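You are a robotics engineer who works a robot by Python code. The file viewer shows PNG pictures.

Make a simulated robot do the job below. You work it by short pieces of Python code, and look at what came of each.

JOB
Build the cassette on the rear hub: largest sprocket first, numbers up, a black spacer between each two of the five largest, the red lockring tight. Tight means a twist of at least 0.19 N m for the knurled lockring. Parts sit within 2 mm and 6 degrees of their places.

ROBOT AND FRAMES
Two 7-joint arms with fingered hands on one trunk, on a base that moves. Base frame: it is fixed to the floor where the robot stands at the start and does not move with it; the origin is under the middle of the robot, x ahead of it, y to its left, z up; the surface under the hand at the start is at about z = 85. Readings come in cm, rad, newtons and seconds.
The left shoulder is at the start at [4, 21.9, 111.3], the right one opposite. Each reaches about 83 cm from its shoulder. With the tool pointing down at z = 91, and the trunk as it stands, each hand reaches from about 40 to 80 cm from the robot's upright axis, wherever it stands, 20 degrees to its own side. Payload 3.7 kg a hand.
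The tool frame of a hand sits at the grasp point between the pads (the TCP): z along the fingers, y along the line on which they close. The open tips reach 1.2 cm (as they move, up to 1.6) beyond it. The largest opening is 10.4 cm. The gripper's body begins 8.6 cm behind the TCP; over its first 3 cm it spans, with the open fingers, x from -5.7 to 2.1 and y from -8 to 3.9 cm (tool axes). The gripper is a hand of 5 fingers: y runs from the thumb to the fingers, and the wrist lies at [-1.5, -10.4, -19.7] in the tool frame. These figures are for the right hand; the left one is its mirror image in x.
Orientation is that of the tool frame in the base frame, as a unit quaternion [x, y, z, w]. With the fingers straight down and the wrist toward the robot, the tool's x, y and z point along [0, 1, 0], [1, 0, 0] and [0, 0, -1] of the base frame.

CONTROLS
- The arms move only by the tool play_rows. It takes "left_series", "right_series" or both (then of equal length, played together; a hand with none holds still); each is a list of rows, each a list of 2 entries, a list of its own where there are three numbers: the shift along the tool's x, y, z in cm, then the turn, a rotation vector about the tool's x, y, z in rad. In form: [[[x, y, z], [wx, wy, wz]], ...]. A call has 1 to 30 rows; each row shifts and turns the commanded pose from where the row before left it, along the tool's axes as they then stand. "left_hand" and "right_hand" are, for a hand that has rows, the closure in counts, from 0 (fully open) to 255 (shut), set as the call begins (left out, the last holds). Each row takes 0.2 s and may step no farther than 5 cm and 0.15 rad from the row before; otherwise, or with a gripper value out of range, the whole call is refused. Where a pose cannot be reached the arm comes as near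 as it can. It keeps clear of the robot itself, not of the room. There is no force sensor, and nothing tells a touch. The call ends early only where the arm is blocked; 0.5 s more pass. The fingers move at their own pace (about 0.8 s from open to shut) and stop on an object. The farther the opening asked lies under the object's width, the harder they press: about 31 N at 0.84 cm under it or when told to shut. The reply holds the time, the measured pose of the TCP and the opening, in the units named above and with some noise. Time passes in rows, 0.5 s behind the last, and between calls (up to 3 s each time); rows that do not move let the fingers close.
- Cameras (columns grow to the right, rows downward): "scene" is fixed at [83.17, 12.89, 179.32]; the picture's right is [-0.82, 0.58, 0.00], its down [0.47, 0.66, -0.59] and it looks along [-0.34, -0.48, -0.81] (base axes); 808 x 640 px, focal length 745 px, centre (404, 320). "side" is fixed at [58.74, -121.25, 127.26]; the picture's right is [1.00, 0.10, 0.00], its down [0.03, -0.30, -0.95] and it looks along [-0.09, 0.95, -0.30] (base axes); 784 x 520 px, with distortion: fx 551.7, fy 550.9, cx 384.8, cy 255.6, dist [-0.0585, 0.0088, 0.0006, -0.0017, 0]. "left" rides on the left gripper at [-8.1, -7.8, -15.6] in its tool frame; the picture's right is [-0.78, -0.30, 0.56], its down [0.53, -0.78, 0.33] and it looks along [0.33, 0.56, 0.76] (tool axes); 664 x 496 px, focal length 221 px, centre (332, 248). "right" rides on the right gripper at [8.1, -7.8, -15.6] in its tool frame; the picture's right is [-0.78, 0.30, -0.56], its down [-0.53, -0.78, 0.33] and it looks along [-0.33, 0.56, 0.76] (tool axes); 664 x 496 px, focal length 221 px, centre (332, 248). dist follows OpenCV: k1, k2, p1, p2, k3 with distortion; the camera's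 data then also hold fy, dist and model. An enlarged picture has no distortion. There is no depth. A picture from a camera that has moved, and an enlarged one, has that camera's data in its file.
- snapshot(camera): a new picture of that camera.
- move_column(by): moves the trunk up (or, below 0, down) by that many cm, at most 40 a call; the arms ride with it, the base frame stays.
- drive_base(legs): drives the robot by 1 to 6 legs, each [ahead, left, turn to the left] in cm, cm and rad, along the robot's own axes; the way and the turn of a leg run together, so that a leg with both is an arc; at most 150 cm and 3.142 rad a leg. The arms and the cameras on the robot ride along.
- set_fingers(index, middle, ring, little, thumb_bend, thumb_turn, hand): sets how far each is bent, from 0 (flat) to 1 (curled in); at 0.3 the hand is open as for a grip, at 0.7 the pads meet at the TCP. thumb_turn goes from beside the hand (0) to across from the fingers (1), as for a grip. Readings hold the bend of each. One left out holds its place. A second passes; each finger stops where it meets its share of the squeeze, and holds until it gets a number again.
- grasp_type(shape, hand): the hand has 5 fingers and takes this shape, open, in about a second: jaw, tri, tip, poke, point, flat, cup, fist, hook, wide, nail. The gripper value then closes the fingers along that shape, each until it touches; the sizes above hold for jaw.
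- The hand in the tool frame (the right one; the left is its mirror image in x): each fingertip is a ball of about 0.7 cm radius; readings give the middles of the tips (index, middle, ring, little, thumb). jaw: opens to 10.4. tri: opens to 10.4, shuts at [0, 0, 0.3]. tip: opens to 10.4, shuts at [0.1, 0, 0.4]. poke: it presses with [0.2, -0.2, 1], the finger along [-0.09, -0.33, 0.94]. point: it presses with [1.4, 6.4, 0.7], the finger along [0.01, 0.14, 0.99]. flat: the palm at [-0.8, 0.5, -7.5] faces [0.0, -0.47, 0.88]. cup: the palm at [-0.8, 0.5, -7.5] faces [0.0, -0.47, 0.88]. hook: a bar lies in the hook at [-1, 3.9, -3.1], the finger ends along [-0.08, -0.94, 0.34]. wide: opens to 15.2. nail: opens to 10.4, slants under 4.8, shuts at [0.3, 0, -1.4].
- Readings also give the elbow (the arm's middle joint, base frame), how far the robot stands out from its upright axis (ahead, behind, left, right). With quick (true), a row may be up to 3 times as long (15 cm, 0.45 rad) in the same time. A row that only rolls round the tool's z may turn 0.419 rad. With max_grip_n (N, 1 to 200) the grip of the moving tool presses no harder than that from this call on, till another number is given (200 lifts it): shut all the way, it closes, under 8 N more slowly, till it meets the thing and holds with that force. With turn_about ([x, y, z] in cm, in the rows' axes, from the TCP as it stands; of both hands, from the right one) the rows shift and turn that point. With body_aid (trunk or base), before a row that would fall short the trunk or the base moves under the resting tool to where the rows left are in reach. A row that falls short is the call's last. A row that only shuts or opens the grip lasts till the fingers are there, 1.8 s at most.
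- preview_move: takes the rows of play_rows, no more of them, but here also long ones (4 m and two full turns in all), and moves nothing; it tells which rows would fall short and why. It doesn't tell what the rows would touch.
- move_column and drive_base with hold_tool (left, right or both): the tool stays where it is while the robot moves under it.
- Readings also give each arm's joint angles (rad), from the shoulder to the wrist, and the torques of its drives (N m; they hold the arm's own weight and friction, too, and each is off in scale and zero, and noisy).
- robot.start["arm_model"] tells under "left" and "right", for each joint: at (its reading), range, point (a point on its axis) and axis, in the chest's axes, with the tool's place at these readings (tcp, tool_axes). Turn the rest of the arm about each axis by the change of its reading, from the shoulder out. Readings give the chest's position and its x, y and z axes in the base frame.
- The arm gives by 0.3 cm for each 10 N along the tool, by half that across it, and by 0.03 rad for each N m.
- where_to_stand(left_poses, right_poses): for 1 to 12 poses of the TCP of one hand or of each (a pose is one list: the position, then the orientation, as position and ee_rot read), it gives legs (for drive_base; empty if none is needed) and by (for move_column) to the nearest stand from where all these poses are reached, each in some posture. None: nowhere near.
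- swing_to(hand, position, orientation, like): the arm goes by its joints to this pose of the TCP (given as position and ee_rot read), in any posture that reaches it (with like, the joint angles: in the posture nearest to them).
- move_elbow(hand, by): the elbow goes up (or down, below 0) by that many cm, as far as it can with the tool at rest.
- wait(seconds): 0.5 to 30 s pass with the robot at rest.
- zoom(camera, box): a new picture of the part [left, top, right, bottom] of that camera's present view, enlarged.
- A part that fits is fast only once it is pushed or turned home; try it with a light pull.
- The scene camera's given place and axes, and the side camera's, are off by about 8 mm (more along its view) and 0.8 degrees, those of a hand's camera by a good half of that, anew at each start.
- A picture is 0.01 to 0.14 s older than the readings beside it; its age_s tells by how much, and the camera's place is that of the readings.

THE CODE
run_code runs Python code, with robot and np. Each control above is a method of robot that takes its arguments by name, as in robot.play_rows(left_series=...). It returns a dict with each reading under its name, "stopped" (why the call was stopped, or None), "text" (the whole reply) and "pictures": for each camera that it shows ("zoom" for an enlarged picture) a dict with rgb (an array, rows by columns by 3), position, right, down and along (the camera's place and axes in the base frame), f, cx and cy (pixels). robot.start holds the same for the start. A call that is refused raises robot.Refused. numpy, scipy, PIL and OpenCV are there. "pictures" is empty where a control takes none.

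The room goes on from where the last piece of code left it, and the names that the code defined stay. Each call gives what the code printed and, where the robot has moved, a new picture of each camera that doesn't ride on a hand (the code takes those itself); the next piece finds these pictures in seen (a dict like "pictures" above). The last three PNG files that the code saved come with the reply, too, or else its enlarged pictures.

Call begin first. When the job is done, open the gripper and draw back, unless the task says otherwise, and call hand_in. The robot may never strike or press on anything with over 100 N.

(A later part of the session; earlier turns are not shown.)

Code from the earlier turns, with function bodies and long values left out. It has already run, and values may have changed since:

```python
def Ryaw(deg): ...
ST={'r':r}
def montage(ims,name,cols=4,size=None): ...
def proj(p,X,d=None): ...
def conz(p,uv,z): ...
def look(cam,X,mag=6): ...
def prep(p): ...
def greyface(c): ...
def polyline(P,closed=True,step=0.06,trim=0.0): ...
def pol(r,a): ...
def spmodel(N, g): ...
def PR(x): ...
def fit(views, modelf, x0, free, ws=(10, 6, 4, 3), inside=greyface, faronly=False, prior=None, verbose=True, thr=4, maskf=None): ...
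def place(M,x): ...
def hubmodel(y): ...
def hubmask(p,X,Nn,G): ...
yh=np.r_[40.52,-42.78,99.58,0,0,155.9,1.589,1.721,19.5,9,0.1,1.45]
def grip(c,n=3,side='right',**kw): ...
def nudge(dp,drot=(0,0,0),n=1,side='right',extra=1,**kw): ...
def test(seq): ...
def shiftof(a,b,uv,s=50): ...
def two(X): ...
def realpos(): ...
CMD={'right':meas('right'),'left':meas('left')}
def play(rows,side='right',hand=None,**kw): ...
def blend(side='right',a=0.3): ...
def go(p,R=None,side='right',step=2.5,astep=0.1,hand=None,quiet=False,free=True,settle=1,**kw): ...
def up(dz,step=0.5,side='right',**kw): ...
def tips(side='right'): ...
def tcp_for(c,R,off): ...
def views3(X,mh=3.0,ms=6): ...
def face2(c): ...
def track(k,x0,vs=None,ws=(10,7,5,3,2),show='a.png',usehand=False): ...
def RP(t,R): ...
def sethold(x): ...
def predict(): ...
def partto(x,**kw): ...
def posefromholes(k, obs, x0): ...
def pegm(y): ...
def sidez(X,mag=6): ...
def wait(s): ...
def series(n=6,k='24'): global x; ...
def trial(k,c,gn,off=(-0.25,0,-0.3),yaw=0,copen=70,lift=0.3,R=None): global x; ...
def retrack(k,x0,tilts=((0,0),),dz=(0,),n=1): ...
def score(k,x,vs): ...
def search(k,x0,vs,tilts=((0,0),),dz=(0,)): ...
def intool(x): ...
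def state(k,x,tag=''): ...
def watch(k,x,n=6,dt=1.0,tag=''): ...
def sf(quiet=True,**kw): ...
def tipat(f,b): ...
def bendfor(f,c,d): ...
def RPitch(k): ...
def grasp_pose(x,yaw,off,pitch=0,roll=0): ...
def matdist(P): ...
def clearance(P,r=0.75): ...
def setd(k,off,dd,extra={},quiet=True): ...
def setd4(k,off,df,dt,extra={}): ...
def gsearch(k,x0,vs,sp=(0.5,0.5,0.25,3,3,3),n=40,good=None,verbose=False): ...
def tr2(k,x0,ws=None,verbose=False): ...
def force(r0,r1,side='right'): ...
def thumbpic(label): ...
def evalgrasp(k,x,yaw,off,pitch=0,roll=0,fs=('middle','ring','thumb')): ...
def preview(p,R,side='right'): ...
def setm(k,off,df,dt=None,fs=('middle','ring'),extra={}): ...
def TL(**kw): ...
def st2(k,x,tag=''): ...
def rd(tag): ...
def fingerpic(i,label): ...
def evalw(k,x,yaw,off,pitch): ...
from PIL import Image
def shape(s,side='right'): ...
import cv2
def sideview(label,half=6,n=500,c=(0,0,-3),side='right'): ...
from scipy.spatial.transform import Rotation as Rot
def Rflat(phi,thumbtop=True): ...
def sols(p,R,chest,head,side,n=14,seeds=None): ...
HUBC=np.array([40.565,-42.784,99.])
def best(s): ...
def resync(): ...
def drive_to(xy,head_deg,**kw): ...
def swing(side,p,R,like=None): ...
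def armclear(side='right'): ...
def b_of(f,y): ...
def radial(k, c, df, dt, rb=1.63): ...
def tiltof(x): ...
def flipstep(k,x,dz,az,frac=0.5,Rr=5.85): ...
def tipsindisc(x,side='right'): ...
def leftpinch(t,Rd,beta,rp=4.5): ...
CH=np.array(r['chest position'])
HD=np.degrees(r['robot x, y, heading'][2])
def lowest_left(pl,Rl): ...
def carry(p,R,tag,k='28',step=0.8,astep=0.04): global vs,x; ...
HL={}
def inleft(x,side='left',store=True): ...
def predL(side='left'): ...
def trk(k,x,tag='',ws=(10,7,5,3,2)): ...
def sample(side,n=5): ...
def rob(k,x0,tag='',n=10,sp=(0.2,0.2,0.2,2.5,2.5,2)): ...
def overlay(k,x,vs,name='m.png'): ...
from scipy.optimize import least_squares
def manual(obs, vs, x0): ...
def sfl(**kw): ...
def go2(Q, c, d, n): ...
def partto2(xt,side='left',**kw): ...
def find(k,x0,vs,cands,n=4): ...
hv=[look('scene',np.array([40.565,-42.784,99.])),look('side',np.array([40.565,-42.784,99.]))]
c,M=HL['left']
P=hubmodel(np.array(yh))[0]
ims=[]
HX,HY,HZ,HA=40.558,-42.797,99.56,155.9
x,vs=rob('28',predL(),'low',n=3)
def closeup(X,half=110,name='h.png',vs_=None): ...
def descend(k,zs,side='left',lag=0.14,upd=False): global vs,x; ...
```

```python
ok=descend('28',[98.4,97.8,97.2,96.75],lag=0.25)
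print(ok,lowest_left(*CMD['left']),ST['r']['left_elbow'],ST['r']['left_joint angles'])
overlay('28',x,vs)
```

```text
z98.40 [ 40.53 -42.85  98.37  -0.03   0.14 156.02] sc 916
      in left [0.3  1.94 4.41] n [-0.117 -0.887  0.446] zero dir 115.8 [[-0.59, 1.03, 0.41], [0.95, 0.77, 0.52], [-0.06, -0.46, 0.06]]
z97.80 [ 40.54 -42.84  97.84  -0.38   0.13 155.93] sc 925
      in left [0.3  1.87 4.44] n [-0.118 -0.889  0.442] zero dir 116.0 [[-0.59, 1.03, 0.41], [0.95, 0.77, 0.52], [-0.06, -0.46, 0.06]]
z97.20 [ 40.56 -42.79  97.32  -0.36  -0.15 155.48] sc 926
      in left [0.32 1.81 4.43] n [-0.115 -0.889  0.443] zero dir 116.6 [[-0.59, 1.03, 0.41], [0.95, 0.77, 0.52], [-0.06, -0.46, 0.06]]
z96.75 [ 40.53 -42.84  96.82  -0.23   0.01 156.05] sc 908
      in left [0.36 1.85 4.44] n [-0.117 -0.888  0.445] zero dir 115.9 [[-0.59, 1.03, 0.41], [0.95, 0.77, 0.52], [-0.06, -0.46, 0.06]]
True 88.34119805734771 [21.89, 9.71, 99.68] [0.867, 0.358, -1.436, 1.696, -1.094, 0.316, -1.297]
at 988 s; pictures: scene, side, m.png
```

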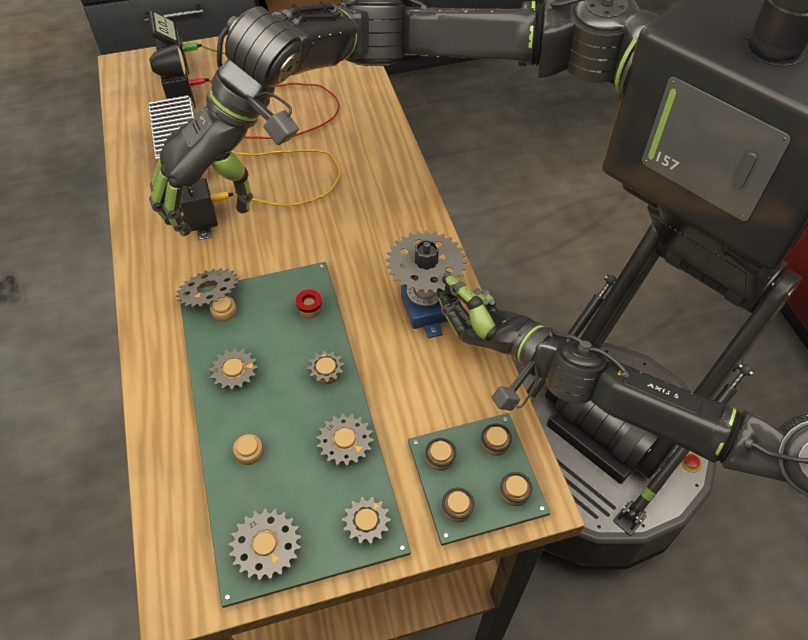

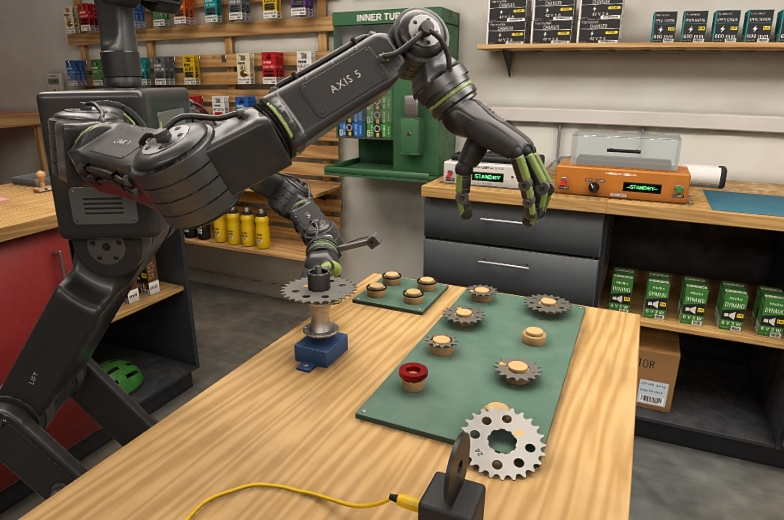

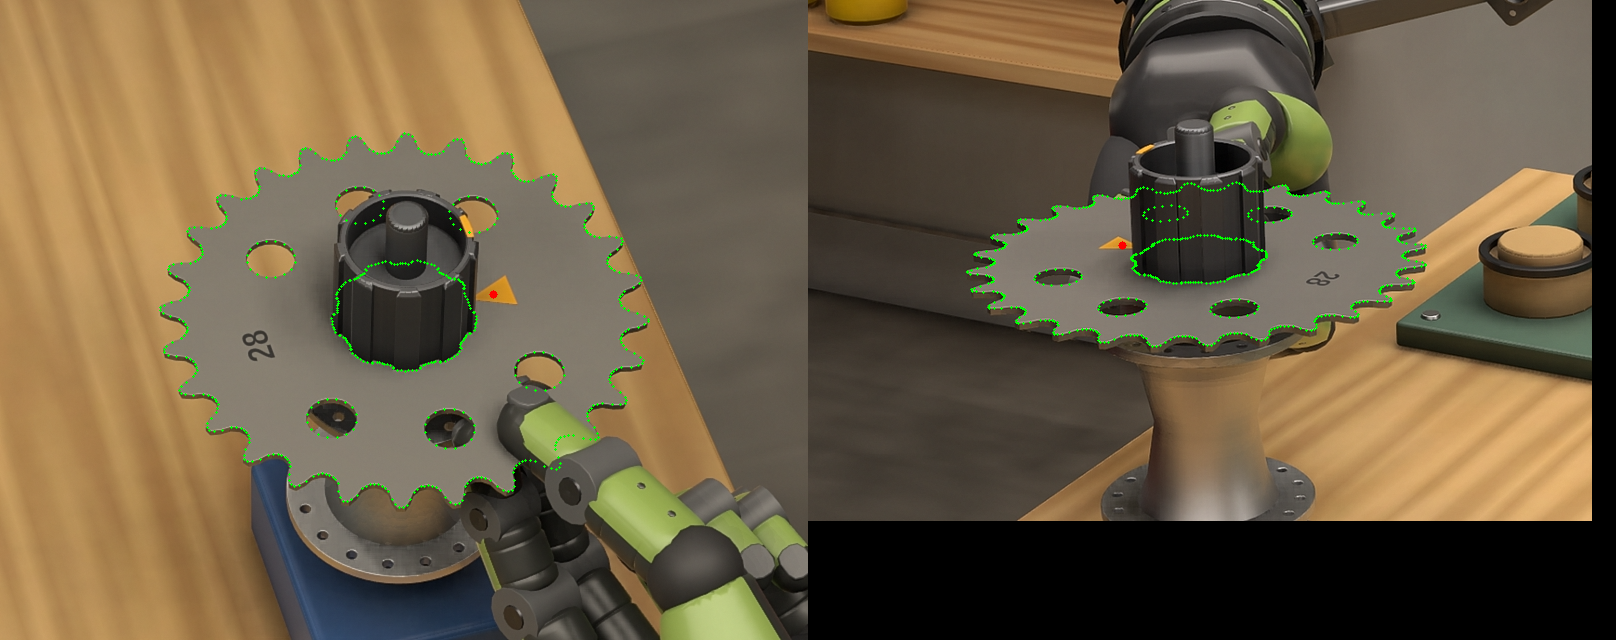

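```python
ok=descend('28',[96.48],lag=0.25)
sfl(thumb_bend=.60)
x,vs=rob('28',x,'thumb off',n=3)
p,R=CMD['left']; e=p-np.array([HX,HY,0]); e[2]=0; e/=np.linalg.norm(e)
go(p+np.array([0,0,-.35]),R,side='left',step=0.15,quiet=True)
x,vs=rob('28',x,'fingers off',n=3); D=tipsindisc(x,'left')
p,R=CMD['left']; go(p+e*4,R,side='left',step=0.6)
x,vs=rob('28',x,'out',n=3)
p,R=CMD['left']; go(p+e*3+np.array([0,0,6.]),R,side='left',step=1.5)
go(np.array([42,-16,108.]),Rflat(-95),side='left')
x,vs=rob('28',x,'seated',n=3)
overlay('28',x,vs)
```

```text
z96.48 [ 40.54 -42.83  96.54  -0.58   0.13 155.96] sc 899
      in left [0.31 1.83 4.44] n [-0.118 -0.892  0.437] zero dir 115.9 [[-0.59, 1.03, 0.41], [0.95, 0.77, 0.52], [-0.06, -0.46, 0.06]]
   sfl [[-0.59, 1.03, 0.41], [1.0, 0.94, 0.48], [0.08, -2.12, 0.13]] [0.67, 0.68, 0.95, 0.96, 0.59, 1.0]
thumb off [ 40.54 -42.81  96.53   0.48   0.06 156.55] sc 918
fingers off [ 40.54 -42.81  96.51   0.11   0.06 156.56] sc 909
      tips r [ 3.97  3.87 10.1  11.06  5.45] n [-1.22 -1.28 -2.72 -3.    1.29] normal in tool [-0.11 -0.89  0.45]
go left [ 40.117 -34.068  95.87 ] yaw -70.5 err [-0.11 -0.04  0.04] [ 0.19  0.11 -0.08] q [ 0.81  0.46 -1.36  1.73 -1.05  0.41 -1.37]
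out [ 40.54 -42.81  96.51   0.11   0.05 156.54] sc 923
go left [ 39.935 -31.084 101.882] yaw -70.5 err [-0.07  0.01 -0.06] [ 0.04  0.07 -0.06] q [ 0.97  0.58 -1.37  1.9  -1.06  0.4  -1.17]
go left [ 42. -16. 108.] yaw 0.0 err [-0.02 -0.05 -0.15] [-0.41 -0.06  0.06] q [ 1.39  0.82 -1.31  1.76 -0.91  1.16 -1.02]
seated [ 40.54 -42.81  96.51   0.1    0.06 156.54] sc 935
at 997 s; pictures: scene, side, m.png
```

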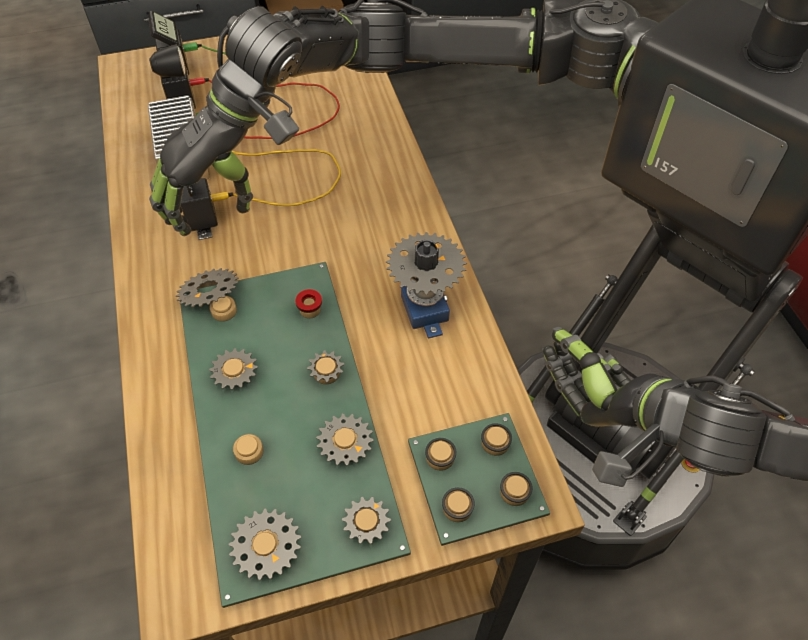

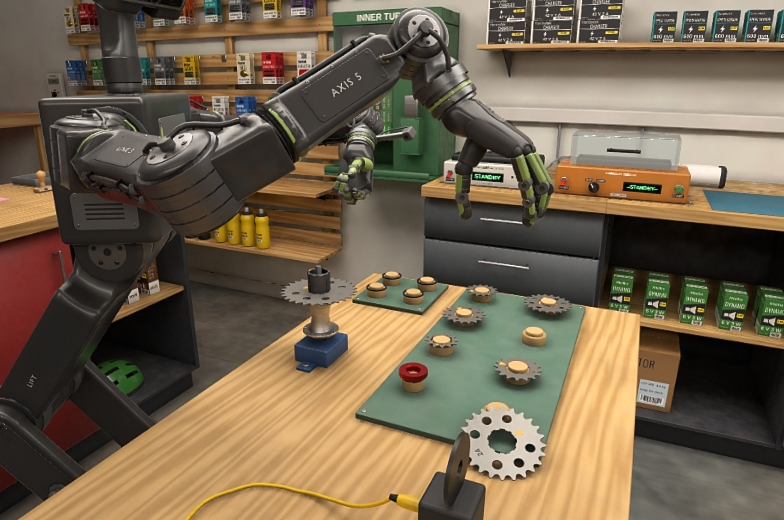

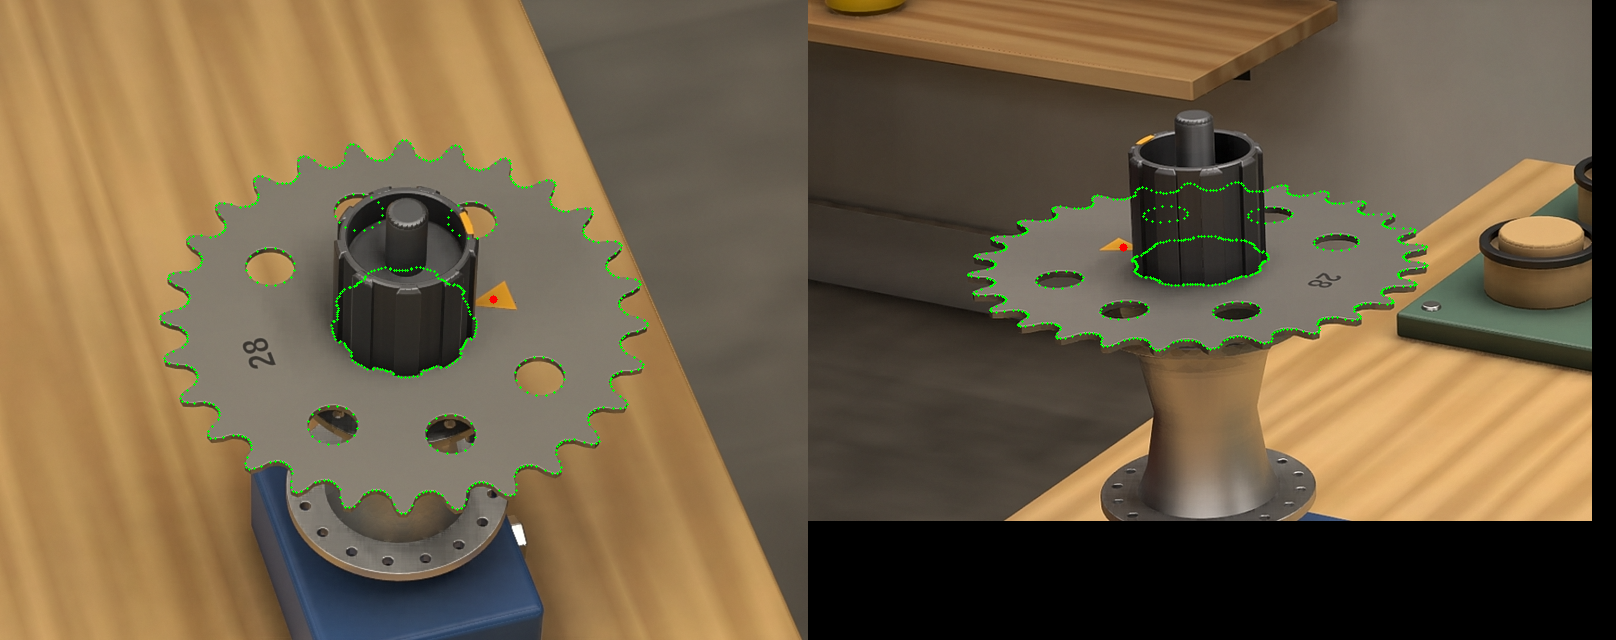

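```python
X28=x.copy(); HX,HY=40.545,-42.812
go(np.array([30,2,114.]),Rflat(-75),side='left')
full=robot.snapshot(camera='scene')['pictures']['scene']; full['cam']='scene'
SP0=[conz(full,np.array(u,float),87.95) for u in ((440.5,451),(496,436),(458,502),(515.5,486))]; print(np.round(SP0,2))
ims=[]
for c in (SP0[0],SP0[1],np.array([55.5,-52.3,88.2])):
    for cam in ('scene','side'):
        v=look(cam,c); u=proj(v,c)[0].astype(int); ims.append(cv2.resize(v['rgb'][u[1]-120:u[1]+120,u[0]-120:u[0]+120],(600,600),interpolation=cv2.INTER_CUBIC))
montage([ims[i] for i in (0,2,4,1,3,5)],'m.png',cols=3)
```

```text
go left [ 30.   2. 114.] yaw 0.0 err [-0.07 -0.13 -0.07] [-0.09  0.07 -0.3 ] q [ 1.36  1.62 -1.13  2.11 -0.66  1.24 -1.04]
[[ 54.13 -20.69  87.95]
 [ 46.61 -18.12  87.95]
 [ 56.59 -13.63  87.95]
 [ 49.13 -11.05  87.95]]
at 1000 s; pictures: scene, side, m.png
```

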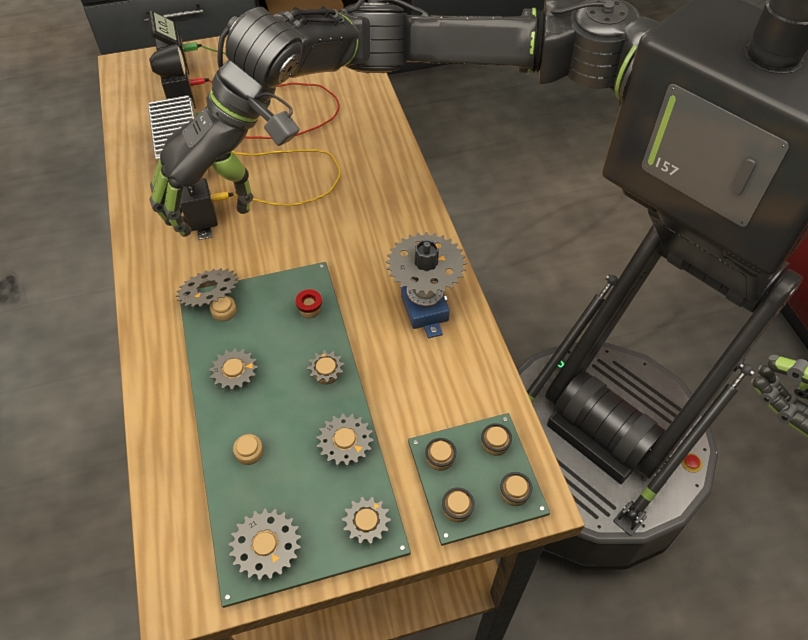

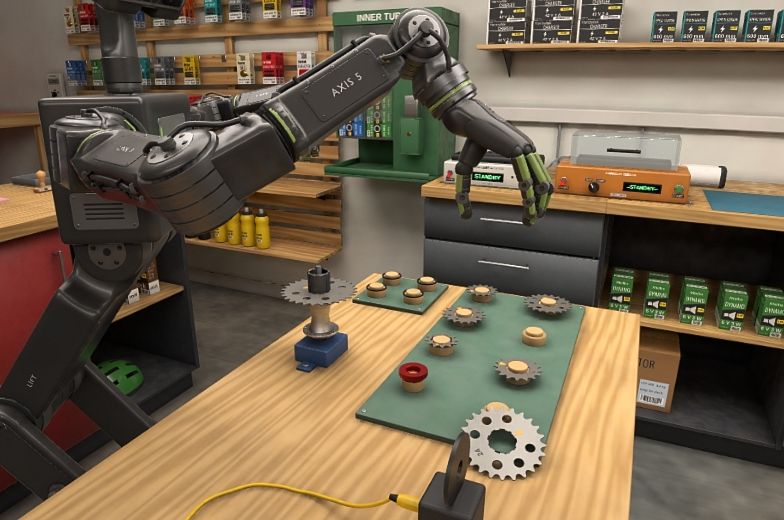

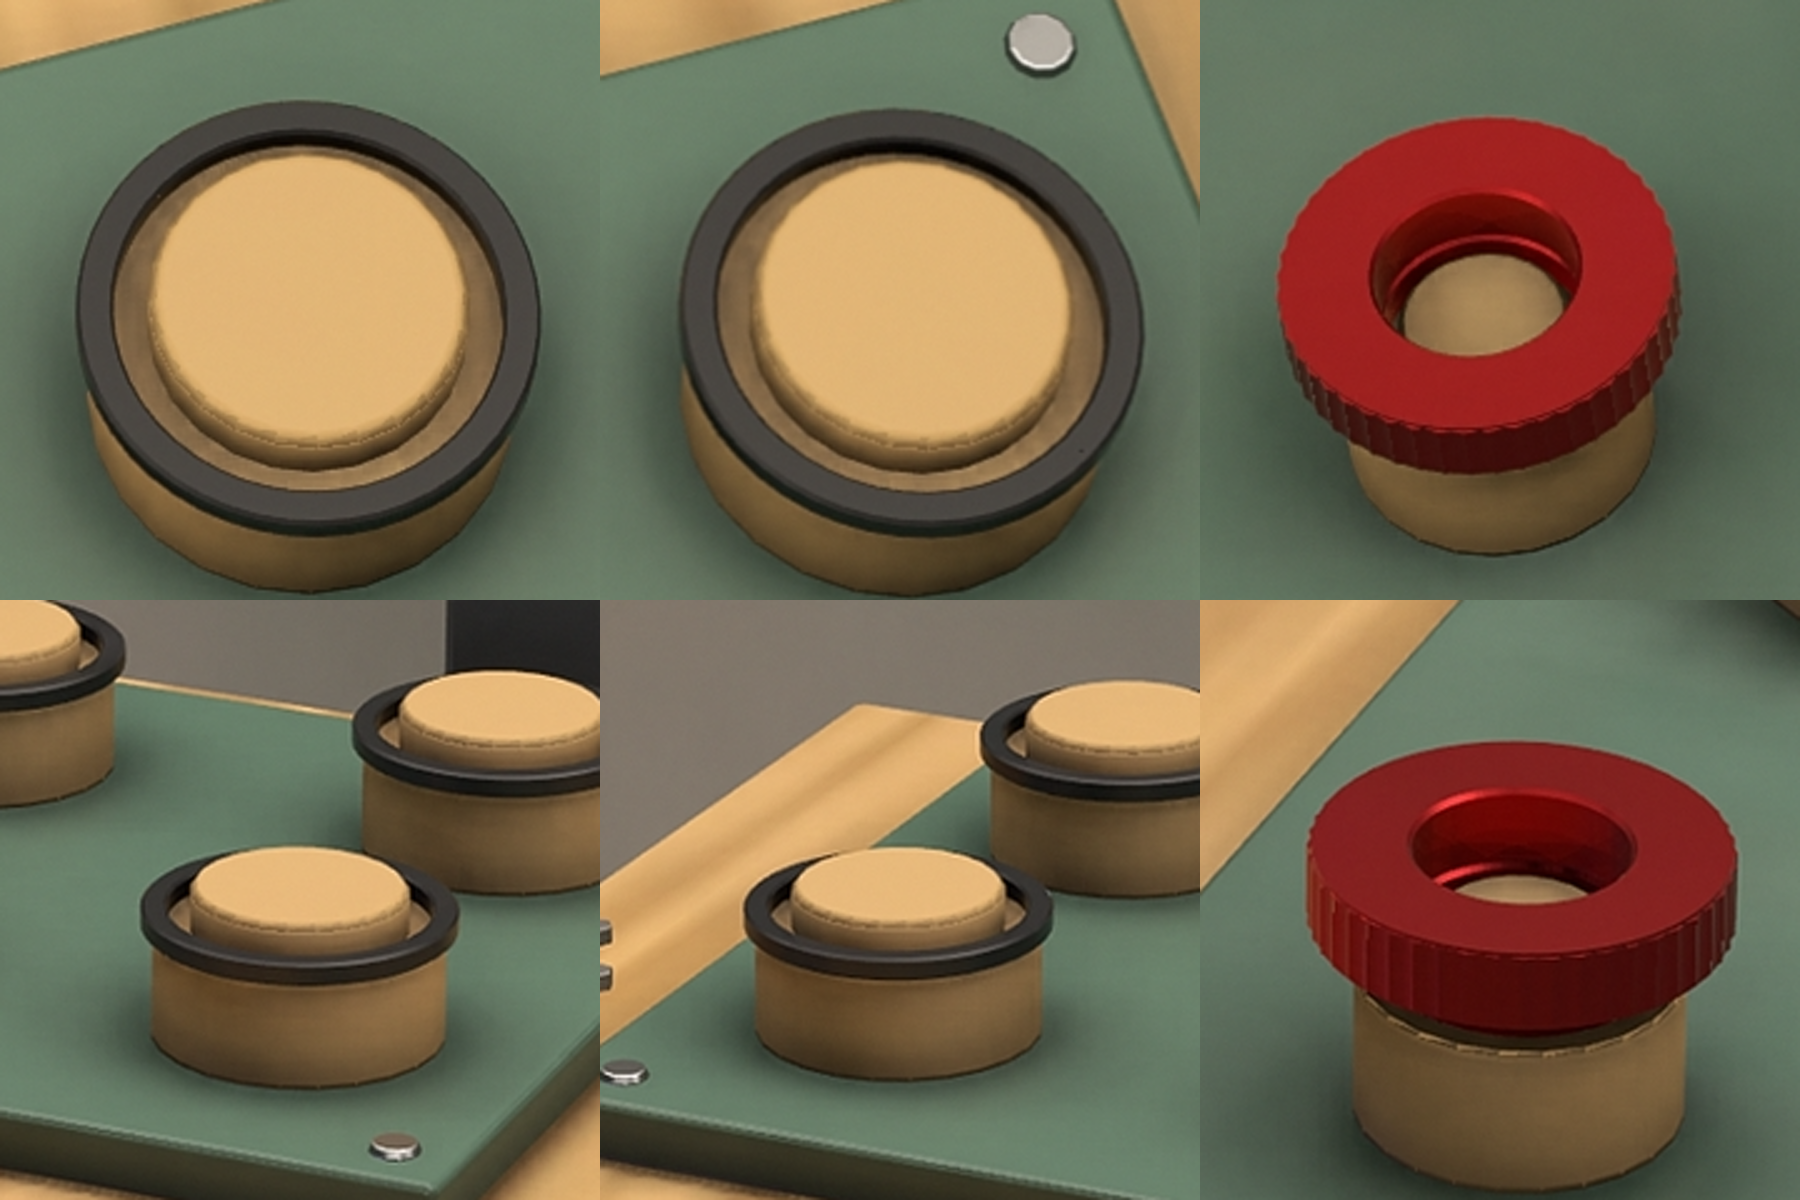

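```python
from scipy.ndimage import map_coordinates, gaussian_filter
RG=dict(ro=2.1,ri=1.78,h=0.26)
def ringpts(x,v,g,n=90):
    t,Rd=PR(np.r_[x[:5],0]); a=np.linspace(0,2*np.pi,n,endpoint=False); e=np.c_[np.cos(a),np.sin(a),0*a]@Rd.T; nz=Rd[:,2]
    vv=v['position']-t; vv=vv-nz*(vv@nz); near=(e@vv)>0
    return e,near
def ringX(x,e0,near,g):
    t,Rd=PR(np.r_[x[:5],0]); e=e0@Rd.T; nz=Rd[:,2]
    return np.r_[t+e*g['ro']-np.outer(near*g['h'],nz), t+e*g['ri']-np.outer((~near)*g['h'],nz)], np.r_[e,-e], np.r_[np.cross(nz,e),np.cross(nz,e)]
def isblack(c): return (c.max(-1)<100)&(np.ptp(c,axis=-1)<22)
def ringfit(x0,vs,g=None,free=(0,1,2,3,4),fg=(),ws=(9,6,4,2.5),inside=isblack,chan=None,thr=14,prior=None,n=90,use=None,verbose=True):
    g=dict(g or RG); x=np.array(x0[:5],float); a=np.linspace(0,2*np.pi,n,endpoint=False); e0=np.c_[np.cos(a),np.sin(a),0*a]
    for v in vs:
        if '_g' not in v: v['_g']=gaussian_filter(v['rgb'].astype(np.float32),(0.6,0.6,0))
    for w in ws:
        O=[]
        for v in vs:
            _,near=ringpts(x,v,g,n); X,E,T=ringX(x,e0,near,g); u=proj(v,X); tt=proj(v,X+0.02*T)-u; N=np.c_[tt[:,1],-tt[:,0]]; N/=np.linalg.norm(N,axis=1)[:,None]+1e-9
            N*=np.sign(((proj(v,X+0.02*E)-u)*N).sum(1))[:,None]
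            s=np.arange(-w-3,w+3.01,0.5); Pp=u[:,None,:]+N[:,None,:]*s[None,:,None]
            C=np.stack([map_coordinates(v['_g'][...,c],[Pp[...,1],Pp[...,0]],order=1,mode='nearest') for c in range(3)],-1)
            L=C.mean(-1) if chan is None else chan(C)
            G=L[:,6:-2]-L[:,2:-6]; ok=inside(C[:,:-8]); G=np.where(ok,G,0); ss=s[4:-4]
            Gw=G*np.exp(-0.5*(ss/(w*1.2))**2); j=Gw.argmax(1); i=np.arange(len(j)); good=(G[i,j]>thr)&(j>0)&(j<len(ss)-1)
            if use is not None: good&=use(X,np.arange(2*n)>=n,v)
            G0=L[:,6:-2]-L[:,2:-6]; jj=np.clip(j,1,len(ss)-2); den=G0[i,jj-1]-2*G0[i,jj]+G0[i,jj+1]; d=ss[jj]+0.5*np.clip(0.5*(G0[i,jj-1]-G0[i,jj+1])/np.where(abs(den)>1e-6,den,1),-1,1)
            O.append((v,near,good,N,u+N*d[:,None]))
        def res(z):
            xx=x.copy(); xx[list(free)]=z[:len(free)]; gg=dict(g); gg.update(zip(fg,z[len(free):]))
            o=[((proj(v,ringX(xx,e0,near,gg)[0])-q)*N).sum(1)[good] for v,near,good,N,q in O]
            o.append((xx-np.array(x0[:5]))*(np.array(prior) if prior is not None else np.array([.5,.5,.5,.05,.05])))
            return np.concatenate(o)
        s_=least_squares(res,np.r_[x[list(free)],[g[k] for k in fg]],loss='cauchy',f_scale=max(0.6,w/5),diff_step=None,x_scale=np.r_[np.array([.1,.1,.1,2,2])[list(free)],[.1]*len(fg)])
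        x[list(free)]=s_.x[:len(free)]; g.update(zip(fg,s_.x[len(free):]))
    inl=[];k0=0
    for v,near,good,N,q in O:
        m=good.sum(); inl.append(int((abs(s_.fun[k0:k0+m])<0.9).sum())); k0+=m
    if verbose: print('ring',np.round(x,3),{k:round(g[k],3) for k in fg},'inl',inl)
    return np.r_[x,x0[5] if len(x0)>5 else 0],g,inl
def ringover(x,vs,g=None,name='m.png',half=130):
    g=g or RG; a=np.linspace(0,2*np.pi,60,endpoint=False); e0=np.c_[np.cos(a),np.sin(a),0*a]; ims=[]
    for v in vs:
        _,near=ringpts(x,v,g,60); u=proj(v,ringX(x,e0,near,g)[0]); c=proj(v,x[:3])[0].astype(int); o=np.maximum(c-half,0); S=780/(2*half)
        im=cv2.resize(np.ascontiguousarray(v['rgb'][o[1]:o[1]+2*half,o[0]:o[0]+2*half]),None,fx=S,fy=S,interpolation=cv2.INTER_CUBIC)
        for q in (u-o+0.5)*S-0.5: cv2.circle(im,(int(round(q[0])),int(round(q[1]))),1,(0,255,0),-1)
        ims.append(im)
    montage(ims,name,cols=2)
SP=[]
for c in SP0:
    vs=[look('scene',c),look('side',c)]
    xs,g,inl=ringfit(np.r_[c[:2]-0.03,87.8,0,0],vs,free=(0,1,2),fg=('ro','ri','h')); SP.append(xs)
ringover(xs,vs,g)
```

```text
ring [ 54.108 -20.631  87.844   0.      0.   ] {'ro': np.float64(2.089), 'ri': np.float64(1.75), 'h': np.float64(0.242)} inl [180, 76]
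ring [ 46.573 -18.006  87.809   0.      0.   ] {'ro': np.float64(2.097), 'ri': np.float64(1.74), 'h': np.float64(0.193)} inl [180, 47]
ring [ 56.556 -13.593  87.713   0.      0.   ] {'ro': np.float64(2.11), 'ri': np.float64(1.73), 'h': np.float64(0.102)} inl [178, 72]
ring [ 49.045 -10.942  87.853   0.      0.   ] {'ro': np.float64(2.089), 'ri': np.float64(1.749), 'h': np.float64(0.245)} inl [180, 68]
at 1000 s; pictures: m.png
```

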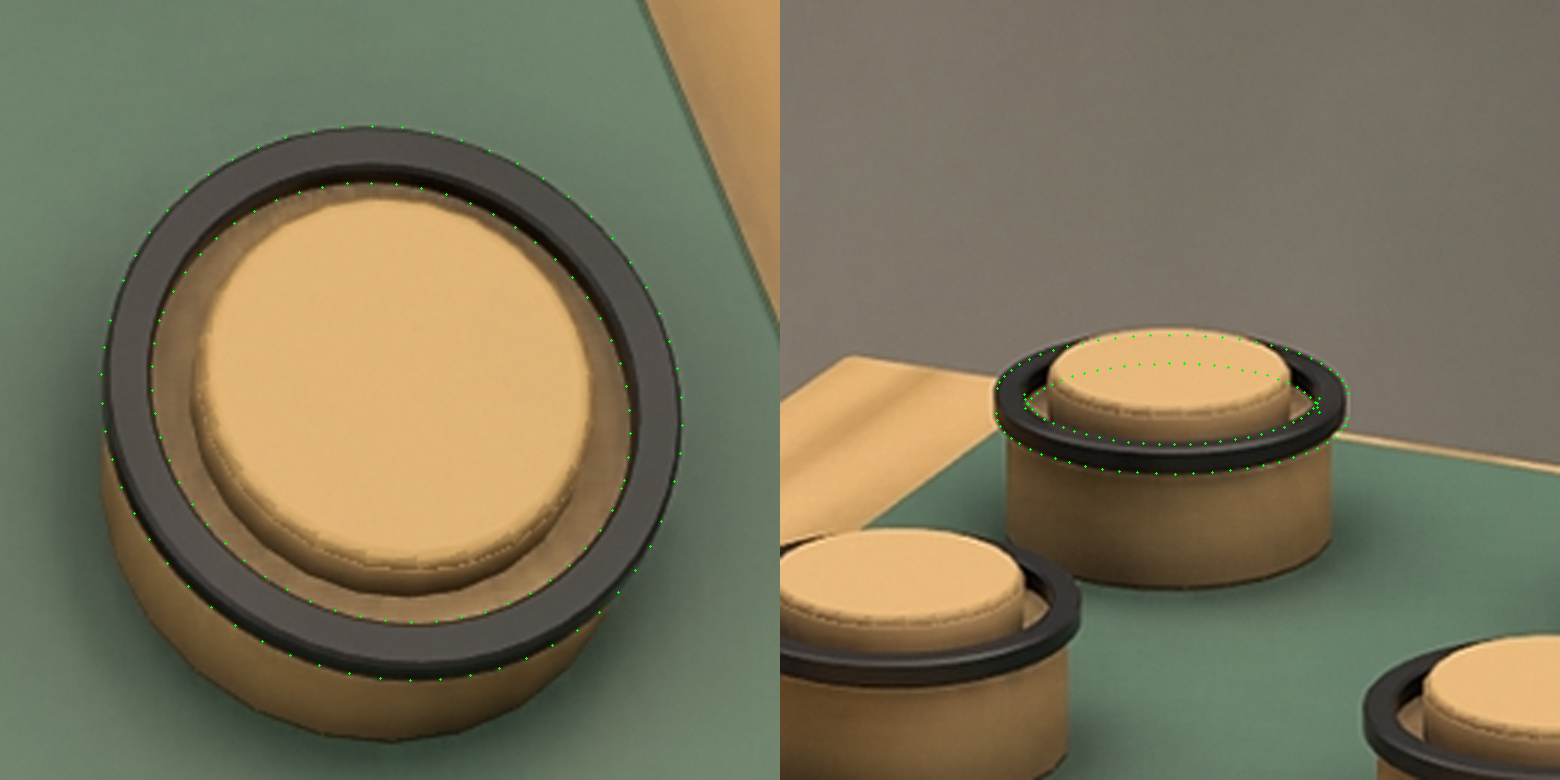

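```python
RG=dict(ro=2.09,ri=1.75,h=0.245)
for i,c in enumerate(SP0):
    vs=[look('scene',c),look('side',c)]
    SP[i],g,inl=ringfit(np.r_[SP[i][:2],87.84,0,0],vs,free=(0,1,2),ws=(4,3,2))
r=ST['r'];ql=np.array(r['left_joint angles']);CH=np.array(r['chest position'])
for P_,yw in ((np.r_[SP[0][:2],88.1],-10),(np.r_[SP[1][:2],88.1],-10),(np.r_[SP[2][:2],88.1],-10),(np.r_[SP[3][:2],88.1],-10),(np.array([HX,HY,97.5]),-10),(np.array([HX,HY,102]),-10),(np.array([HX,HY,97.5]),-30),(np.array([45,-10,105.]),-10)):
    b=sols(P_,Ryaw(yw),CH,HD,'left',n=0,seeds=[np.array([2.0,0.6,-1.4,1.8,1.3,-1.6,1.0])]); print(np.round(P_,1),yw,best(b),(np.round(b[0][1],2),np.round(b[0][2])) if b else '')
Image.fromarray(np.zeros((8,8,3),np.uint8)).save('n.png')
```

```text
ring [ 54.11  -20.629  87.852   0.      0.   ] {} inl [180, 77]
ring [ 46.582 -17.998  87.862   0.      0.   ] {} inl [180, 54]
ring [ 56.573 -13.574  87.848   0.      0.   ] {} inl [180, 80]
ring [ 49.047 -10.941  87.858   0.      0.   ] {} inl [180, 76]
[ 54.1 -20.6  88.1] -10 0.64 (array([ 1.43,  0.24, -1.71,  1.52,  0.85, -1.07,  1.16]), array([ 30.,   8., 113.]))
[ 46.6 -18.   88.1] -10 0.63 (array([ 1.42,  0.41, -1.74,  1.88,  0.74, -1.18,  1.33]), array([ 28.,  13., 113.]))
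[ 56.6 -13.6  88.1] -10 0.78 (array([ 1.42,  0.38, -1.68,  1.48,  0.91, -0.97,  0.98]), array([ 28.,  12., 113.]))
[ 49.  -10.9  88.1] -10 0.67 (array([ 1.41,  0.59, -1.7 ,  1.84,  0.79, -1.06,  1.13]), array([ 24.,  17., 113.]))
[ 40.5 -42.8  97.5] -10 0.06 (array([ 1.67, -0.34, -1.67,  1.51,  1.02, -1.43,  1.58]), array([ 31., -10., 121.]))
[ 40.5 -42.8 102. ] -10 0.07 (array([ 1.76, -0.34, -1.59,  1.5 ,  1.11, -1.46,  1.54]), array([ 31., -10., 123.]))
[ 40.5 -42.8  97.5] -30 0.17 (array([ 1.63, -0.24, -1.64,  1.57,  1.02, -1.23,  1.24]), array([ 32.,  -7., 120.]))
[ 45. -10. 105.] -10 0.47 (array([ 1.7 ,  0.68, -1.48,  2.04,  1.18, -1.34,  1.05]), array([ 22.,  20., 121.]))
at 1000 s; pictures: n.png
```

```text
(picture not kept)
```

```python
YL=-35
b=sols(np.array([44,-8,106.]),Ryaw(YL),CH,HD,'left',n=0,seeds=[np.array([1.7,0.68,-1.48,2.04,1.18,-1.34,0.7])]); print(b[0][:2])
swing('left',np.array([44,-8,106.]),Ryaw(YL),b[0][1])
shape('jaw','left')
sfl(index=.50,middle=.50,ring=.1,little=.1,thumb_bend=.50,thumb_turn=1); wait(1.5); print(ST['r']['left_fingertips'])
OFFS=np.array([0.2,-0.05,0.22])
def rst(x,tag='',side='left',ws=(8,5,3,2),mag=6,**kw):
    vs=[look('scene',x[:3],mag),look('side',x[:3],mag)]
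    xx,g,inl=ringfit(x,vs,ws=ws,verbose=False,**kw); p,R=CMD[side]; T=np.array(ST['r'][side+'_fingertips'])[[0,1,4]]
    t,Rd=PR(xx); c=R.T@(t-p); D=(p+T@R.T-t)@Rd
    print(tag,np.round(xx[:5],2),'inl',inl,'tool',np.round(c,2),'r',np.round(np.hypot(D[:,0],D[:,1]),2),'n',np.round(D[:,2]+RG['h']/2,2))
    return xx,vs
x=SP[0].copy(); R=Ryaw(YL); pg=x[:3]-R@OFFS
go(pg+np.array([0,0,7.]),R,side='left'); go(pg+np.array([0,0,1.5]),R,side='left',step=1.2)
x,vs=rst(x,'above')
go(pg,R,side='left',step=0.4)
x,vs=rst(x,'down'); ringover(x,vs,half=200)
```

```text
(np.float64(0.5305733599676645), array([ 1.643,  0.818, -1.391,  1.983,  1.458, -1.17 ,  0.422]))
None [43.96, -8.03, 105.95] [1.613, 0.833, -1.354, 2.002, 1.44, -1.187, 0.426] [19.17, 22.57, 119.4]
   sfl [[-0.6, 3.27, 0.45], [1.07, 3.29, 0.42], [0.02, -3.35, 0.3]] [0.5, 0.5, 0.1, 0.11, 0.51, 0.99]
[[-0.6, 3.27, 0.45], [1.07, 3.29, 0.42], [3.09, 8.71, -1.42], [4.97, 6.98, -2.95], [0.02, -3.35, 0.3]]
go left [ 54.036 -20.822  95.072] yaw -35.0 err [ 0.23  0.12 -0.2 ] [0.1  0.05 0.03] q [ 1.43  0.33 -1.48  1.52  1.16 -1.02  0.47]
go left [ 54.036 -20.822  89.572] yaw -35.0 err [-0.08  0.   -0.06] [0.2  0.11 0.03] q [ 1.34  0.32 -1.51  1.5   1.06 -0.95  0.48]
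above [ 54.11 -20.62  87.87   0.51  -0.06] inl [85, 77] tool [ 0.22 -0.03  1.69] r [3.4  3.43 3.33] n [1.38 1.4  1.5 ]
go left [ 54.036 -20.822  88.072] yaw -35.0 err [ 0.12 -0.13  0.01] [0.2  0.11 0.03] q [ 1.31  0.32 -1.52  1.48  1.04 -0.93  0.48]
down [ 54.11 -20.62  87.86   0.4    0.21] inl [59, 64] tool [ 0.22 -0.11  0.21] r [3.48 3.51 3.25] n [-0.09 -0.07  0.02]
at 1013 s; pictures: scene, side, m.png
```

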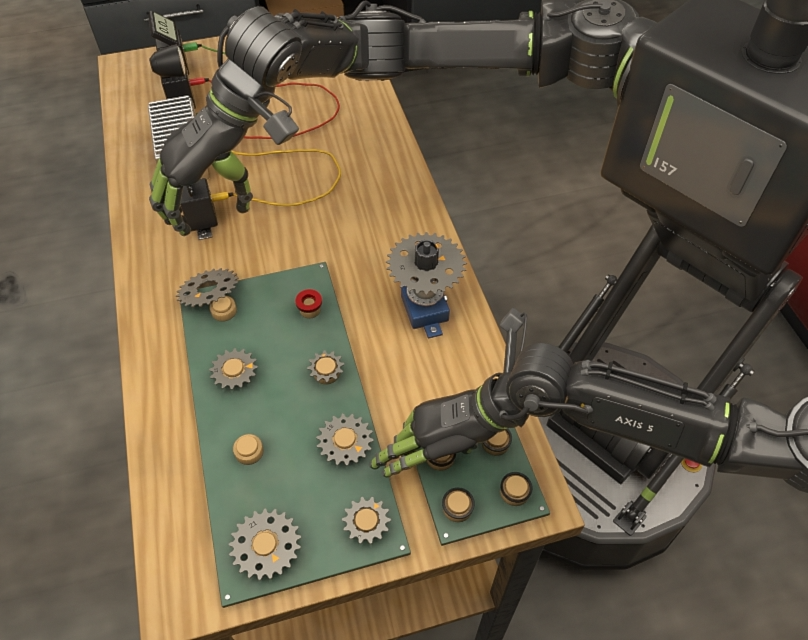

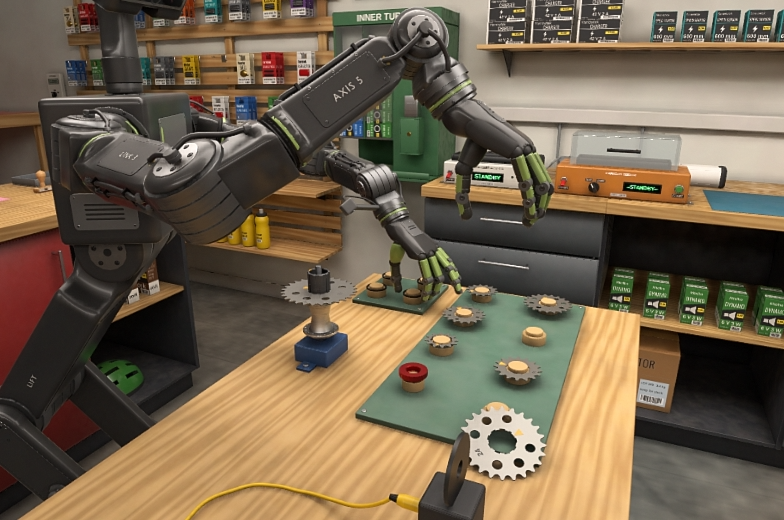

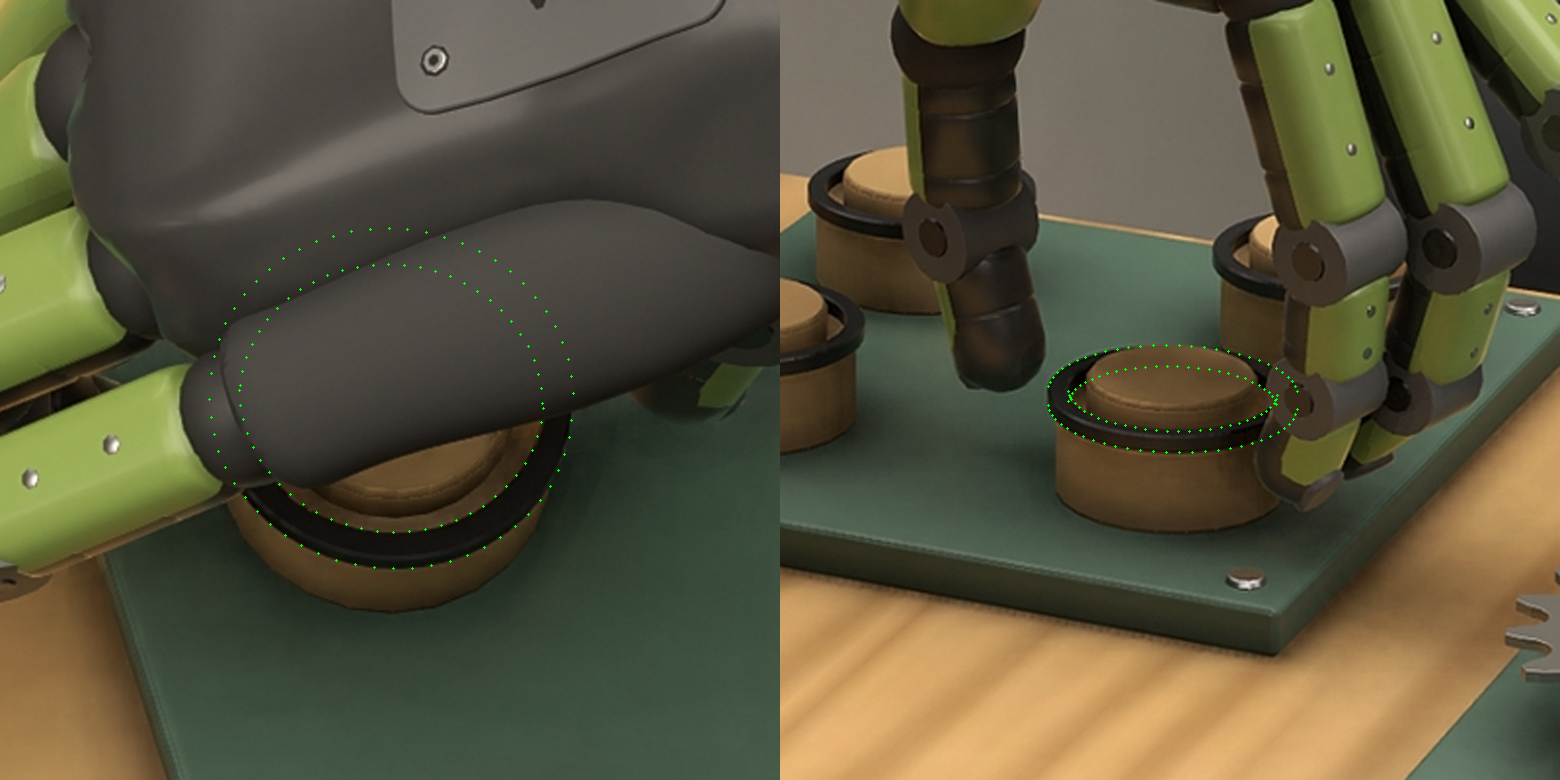

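```python
for bf,bt in ((.535,.525),(.549,.538),(.559,.548)):
    sfl(index=bf,middle=bf,thumb_bend=bt); x,vs=rst(x,'close')
up(0.3,step=0.15,side='left',quiet=True); x,vs=rst(x+np.array([0,0,.3,0,0,0]),'up')
wait(1.5); x,vs=rst(x,'w')
ringover(x,vs,half=160)
```

```text
sfl [[-0.56, 2.87, 0.49], [1.12, 2.86, 0.45], [-0.03, -3.1, 0.23]] [0.53, 0.53, 0.1, 0.11, 0.48, 1.0]
close [ 54.11 -20.62  87.86   0.4    0.27] inl [60, 54] tool [ 0.21 -0.11  0.22] r [3.08 3.1  3.  ] n [-0.13 -0.09  0.09]
   sfl [[-0.61, 2.84, 0.43], [1.14, 2.78, 0.35], [-0.03, -3.1, 0.23]] [0.54, 0.54, 0.1, 0.11, 0.48, 1.0]
close [ 54.11 -20.62  87.86   0.44   0.25] inl [60, 47] tool [ 0.22 -0.11  0.22] r [3.06 3.03 3.  ] n [-0.07  0.01  0.09]
   sfl [[-0.61, 2.65, 0.41], [1.1, 2.62, 0.46], [0.03, -2.89, 0.29]] [0.55, 0.55, 0.1, 0.11, 0.48, 1.0]
close [ 54.14 -20.64  87.86   0.55   0.37] inl [60, 43] tool [ 0.22 -0.07  0.22] r [2.84 2.83 2.83] n [-0.04 -0.1   0.02]
up [ 54.13 -20.62  88.13   1.99  -0.23] inl [45, 64] tool [ 0.22 -0.12  0.21] r [2.89 2.87 2.78] n [-0.01 -0.11  0.01]
w [ 54.16 -20.62  88.13   1.98  -0.18] inl [49, 65] tool [ 0.24 -0.09  0.21] r [2.88 2.85 2.8 ] n [-0.01 -0.11  0.  ]
at 1018 s; pictures: scene, side, m.png
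```

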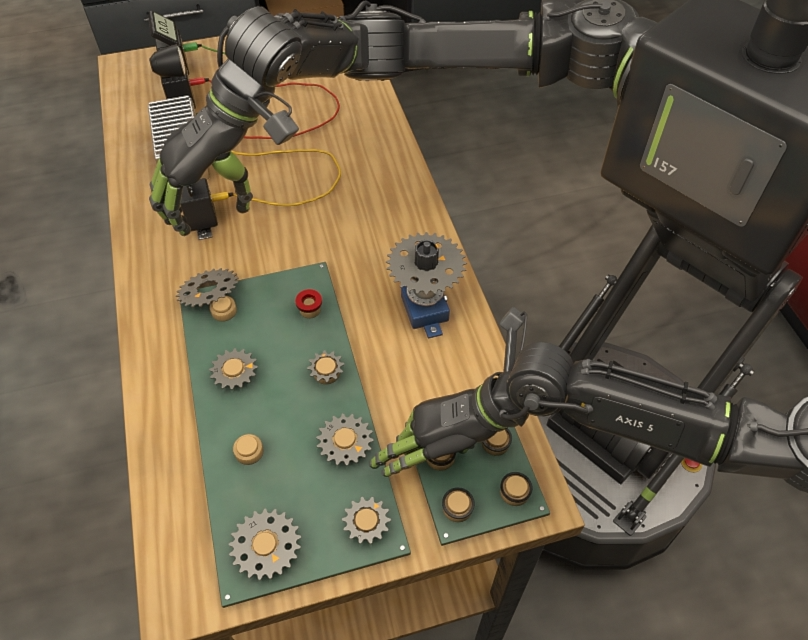

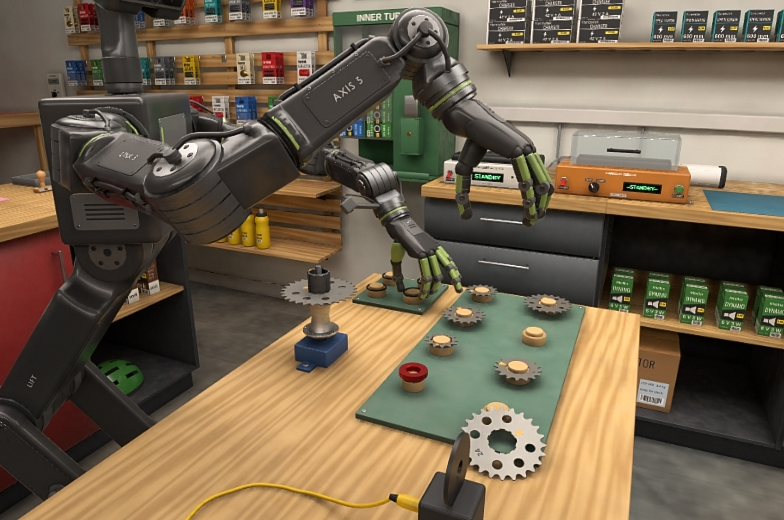

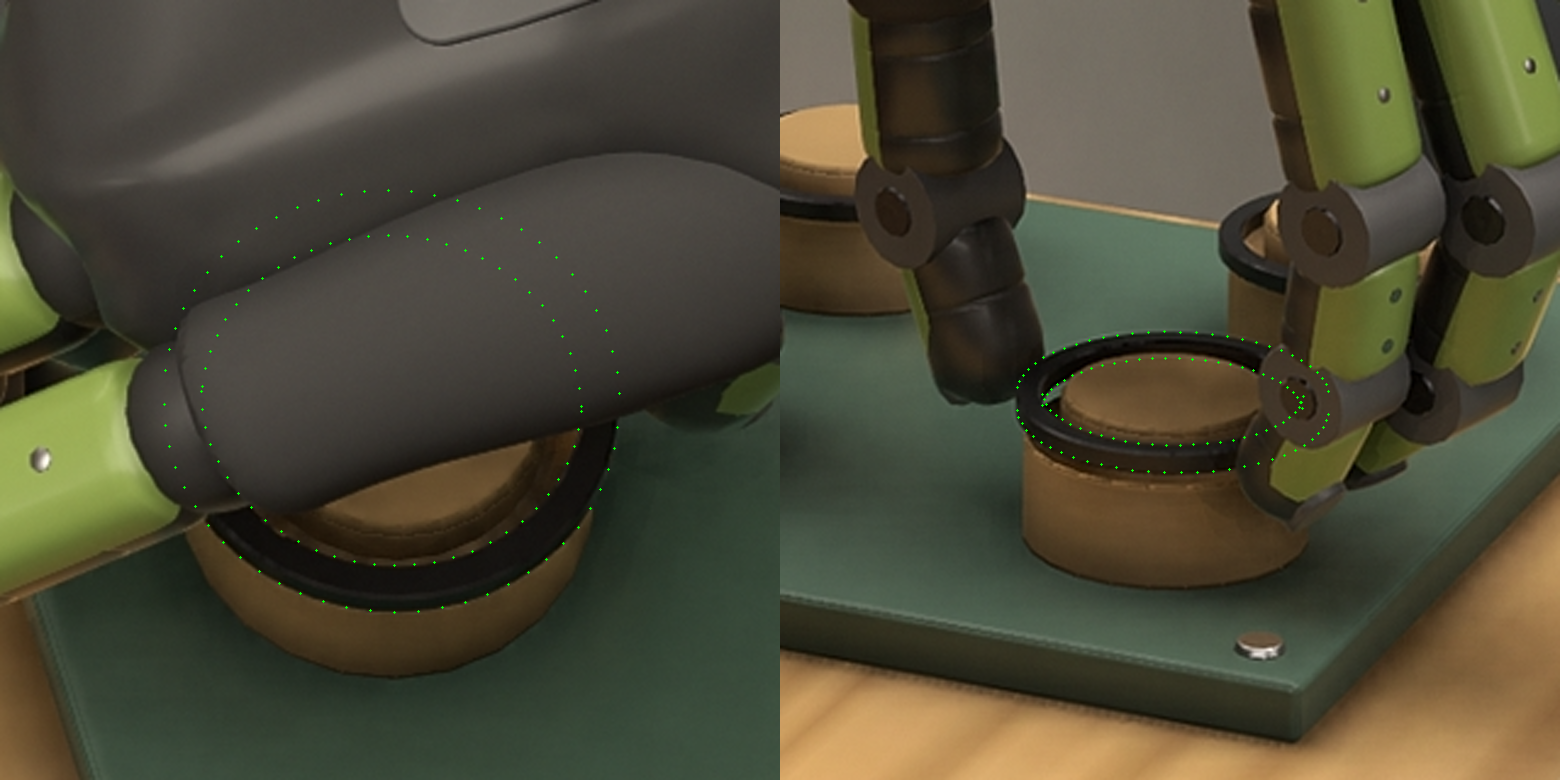

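```python
sfl(index=.563,middle=.563,thumb_bend=.552); x,vs=rst(x,'more')
wait(1); x,vs=rst(x,'w')
def holdring(x,side='left'):
    p,R=CMD[side]; t,Rd=PR(x); HL[side]=(R.T@(t-p),R.T@Rd)
def ringto(xyz,side='left',yaw=None,level=True,**kw):
    # bring the held ring to xyz, level, keeping the hand's yaw
    c,M=HL[side]; p,R=CMD[side]
    if yaw is not None: R=Rot.from_euler('z',yaw-np.degrees(np.arctan2(R[1,1],R[0,1])),degrees=True).as_matrix()@R
    if level:
        n=R@M[:,2]; a=np.cross(n,[0,0,1.]); R=Rot.from_rotvec(a).as_matrix()@R
    kw.setdefault('quiet',True); go(np.array(xyz)-R@c,R,side=side,**kw)
holdring(x)
if abs(HL['left'][0][2]-0.2)<0.25:
    up(1.2,step=0.3,side='left',quiet=True); x,vs=rst(predL(),'up'); holdring(x)
    ringto([50,-27,102.5],level=False,step=1.2); x,vs=rst(predL(),'mid'); holdring(x)
    ringto([HX+5,HY+2,102.3],level=False,step=1.0); x,vs=rst(predL(),'near'); holdring(x); print(ST['r']['left_joint angles'])
ringover(x,vs,half=160)
```

```text
sfl [[-0.58, 2.47, 0.36], [1.18, 2.71, 0.46], [-0.04, -2.59, 0.1]] [0.56, 0.55, 0.1, 0.11, 0.52, 1.0]
more [ 54.27 -20.64  88.17   3.22   4.06] inl [51, 87] tool [0.29 0.01 0.17] r [2.61 2.86 2.62] n [ 0.15  0.06 -0.04]
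w [ 54.58 -20.62  87.98  -0.11  21.62] inl [44, 70] tool [0.47 0.25 0.36] r [2.56 2.5  3.19] n [ 0.53  0.91 -0.94]
up [ 54.93 -20.21  89.09   0.59  22.77] inl [49, 7] tool [1.03 0.33 0.46] r [2.77 2.13 3.08] n [ 0.54  0.92 -0.9 ]
mid [ 49.74 -27.13 102.39   1.35  11.73] inl [4, 14] tool [0.77 0.23 0.61] r [2.71 2.32 3.07] n [ 0.59  0.77 -0.14]
near [ 45.39 -41.04 102.35   7.94   9.83] inl [9, 13] tool [0.53 0.21 0.61] r [2.56 2.38 3.  ] n [ 0.83  0.82 -0.17]
[1.689, -0.162, -1.536, 1.484, 1.168, -1.192, 0.96]
at 1029 s; pictures: scene, side, m.png
```

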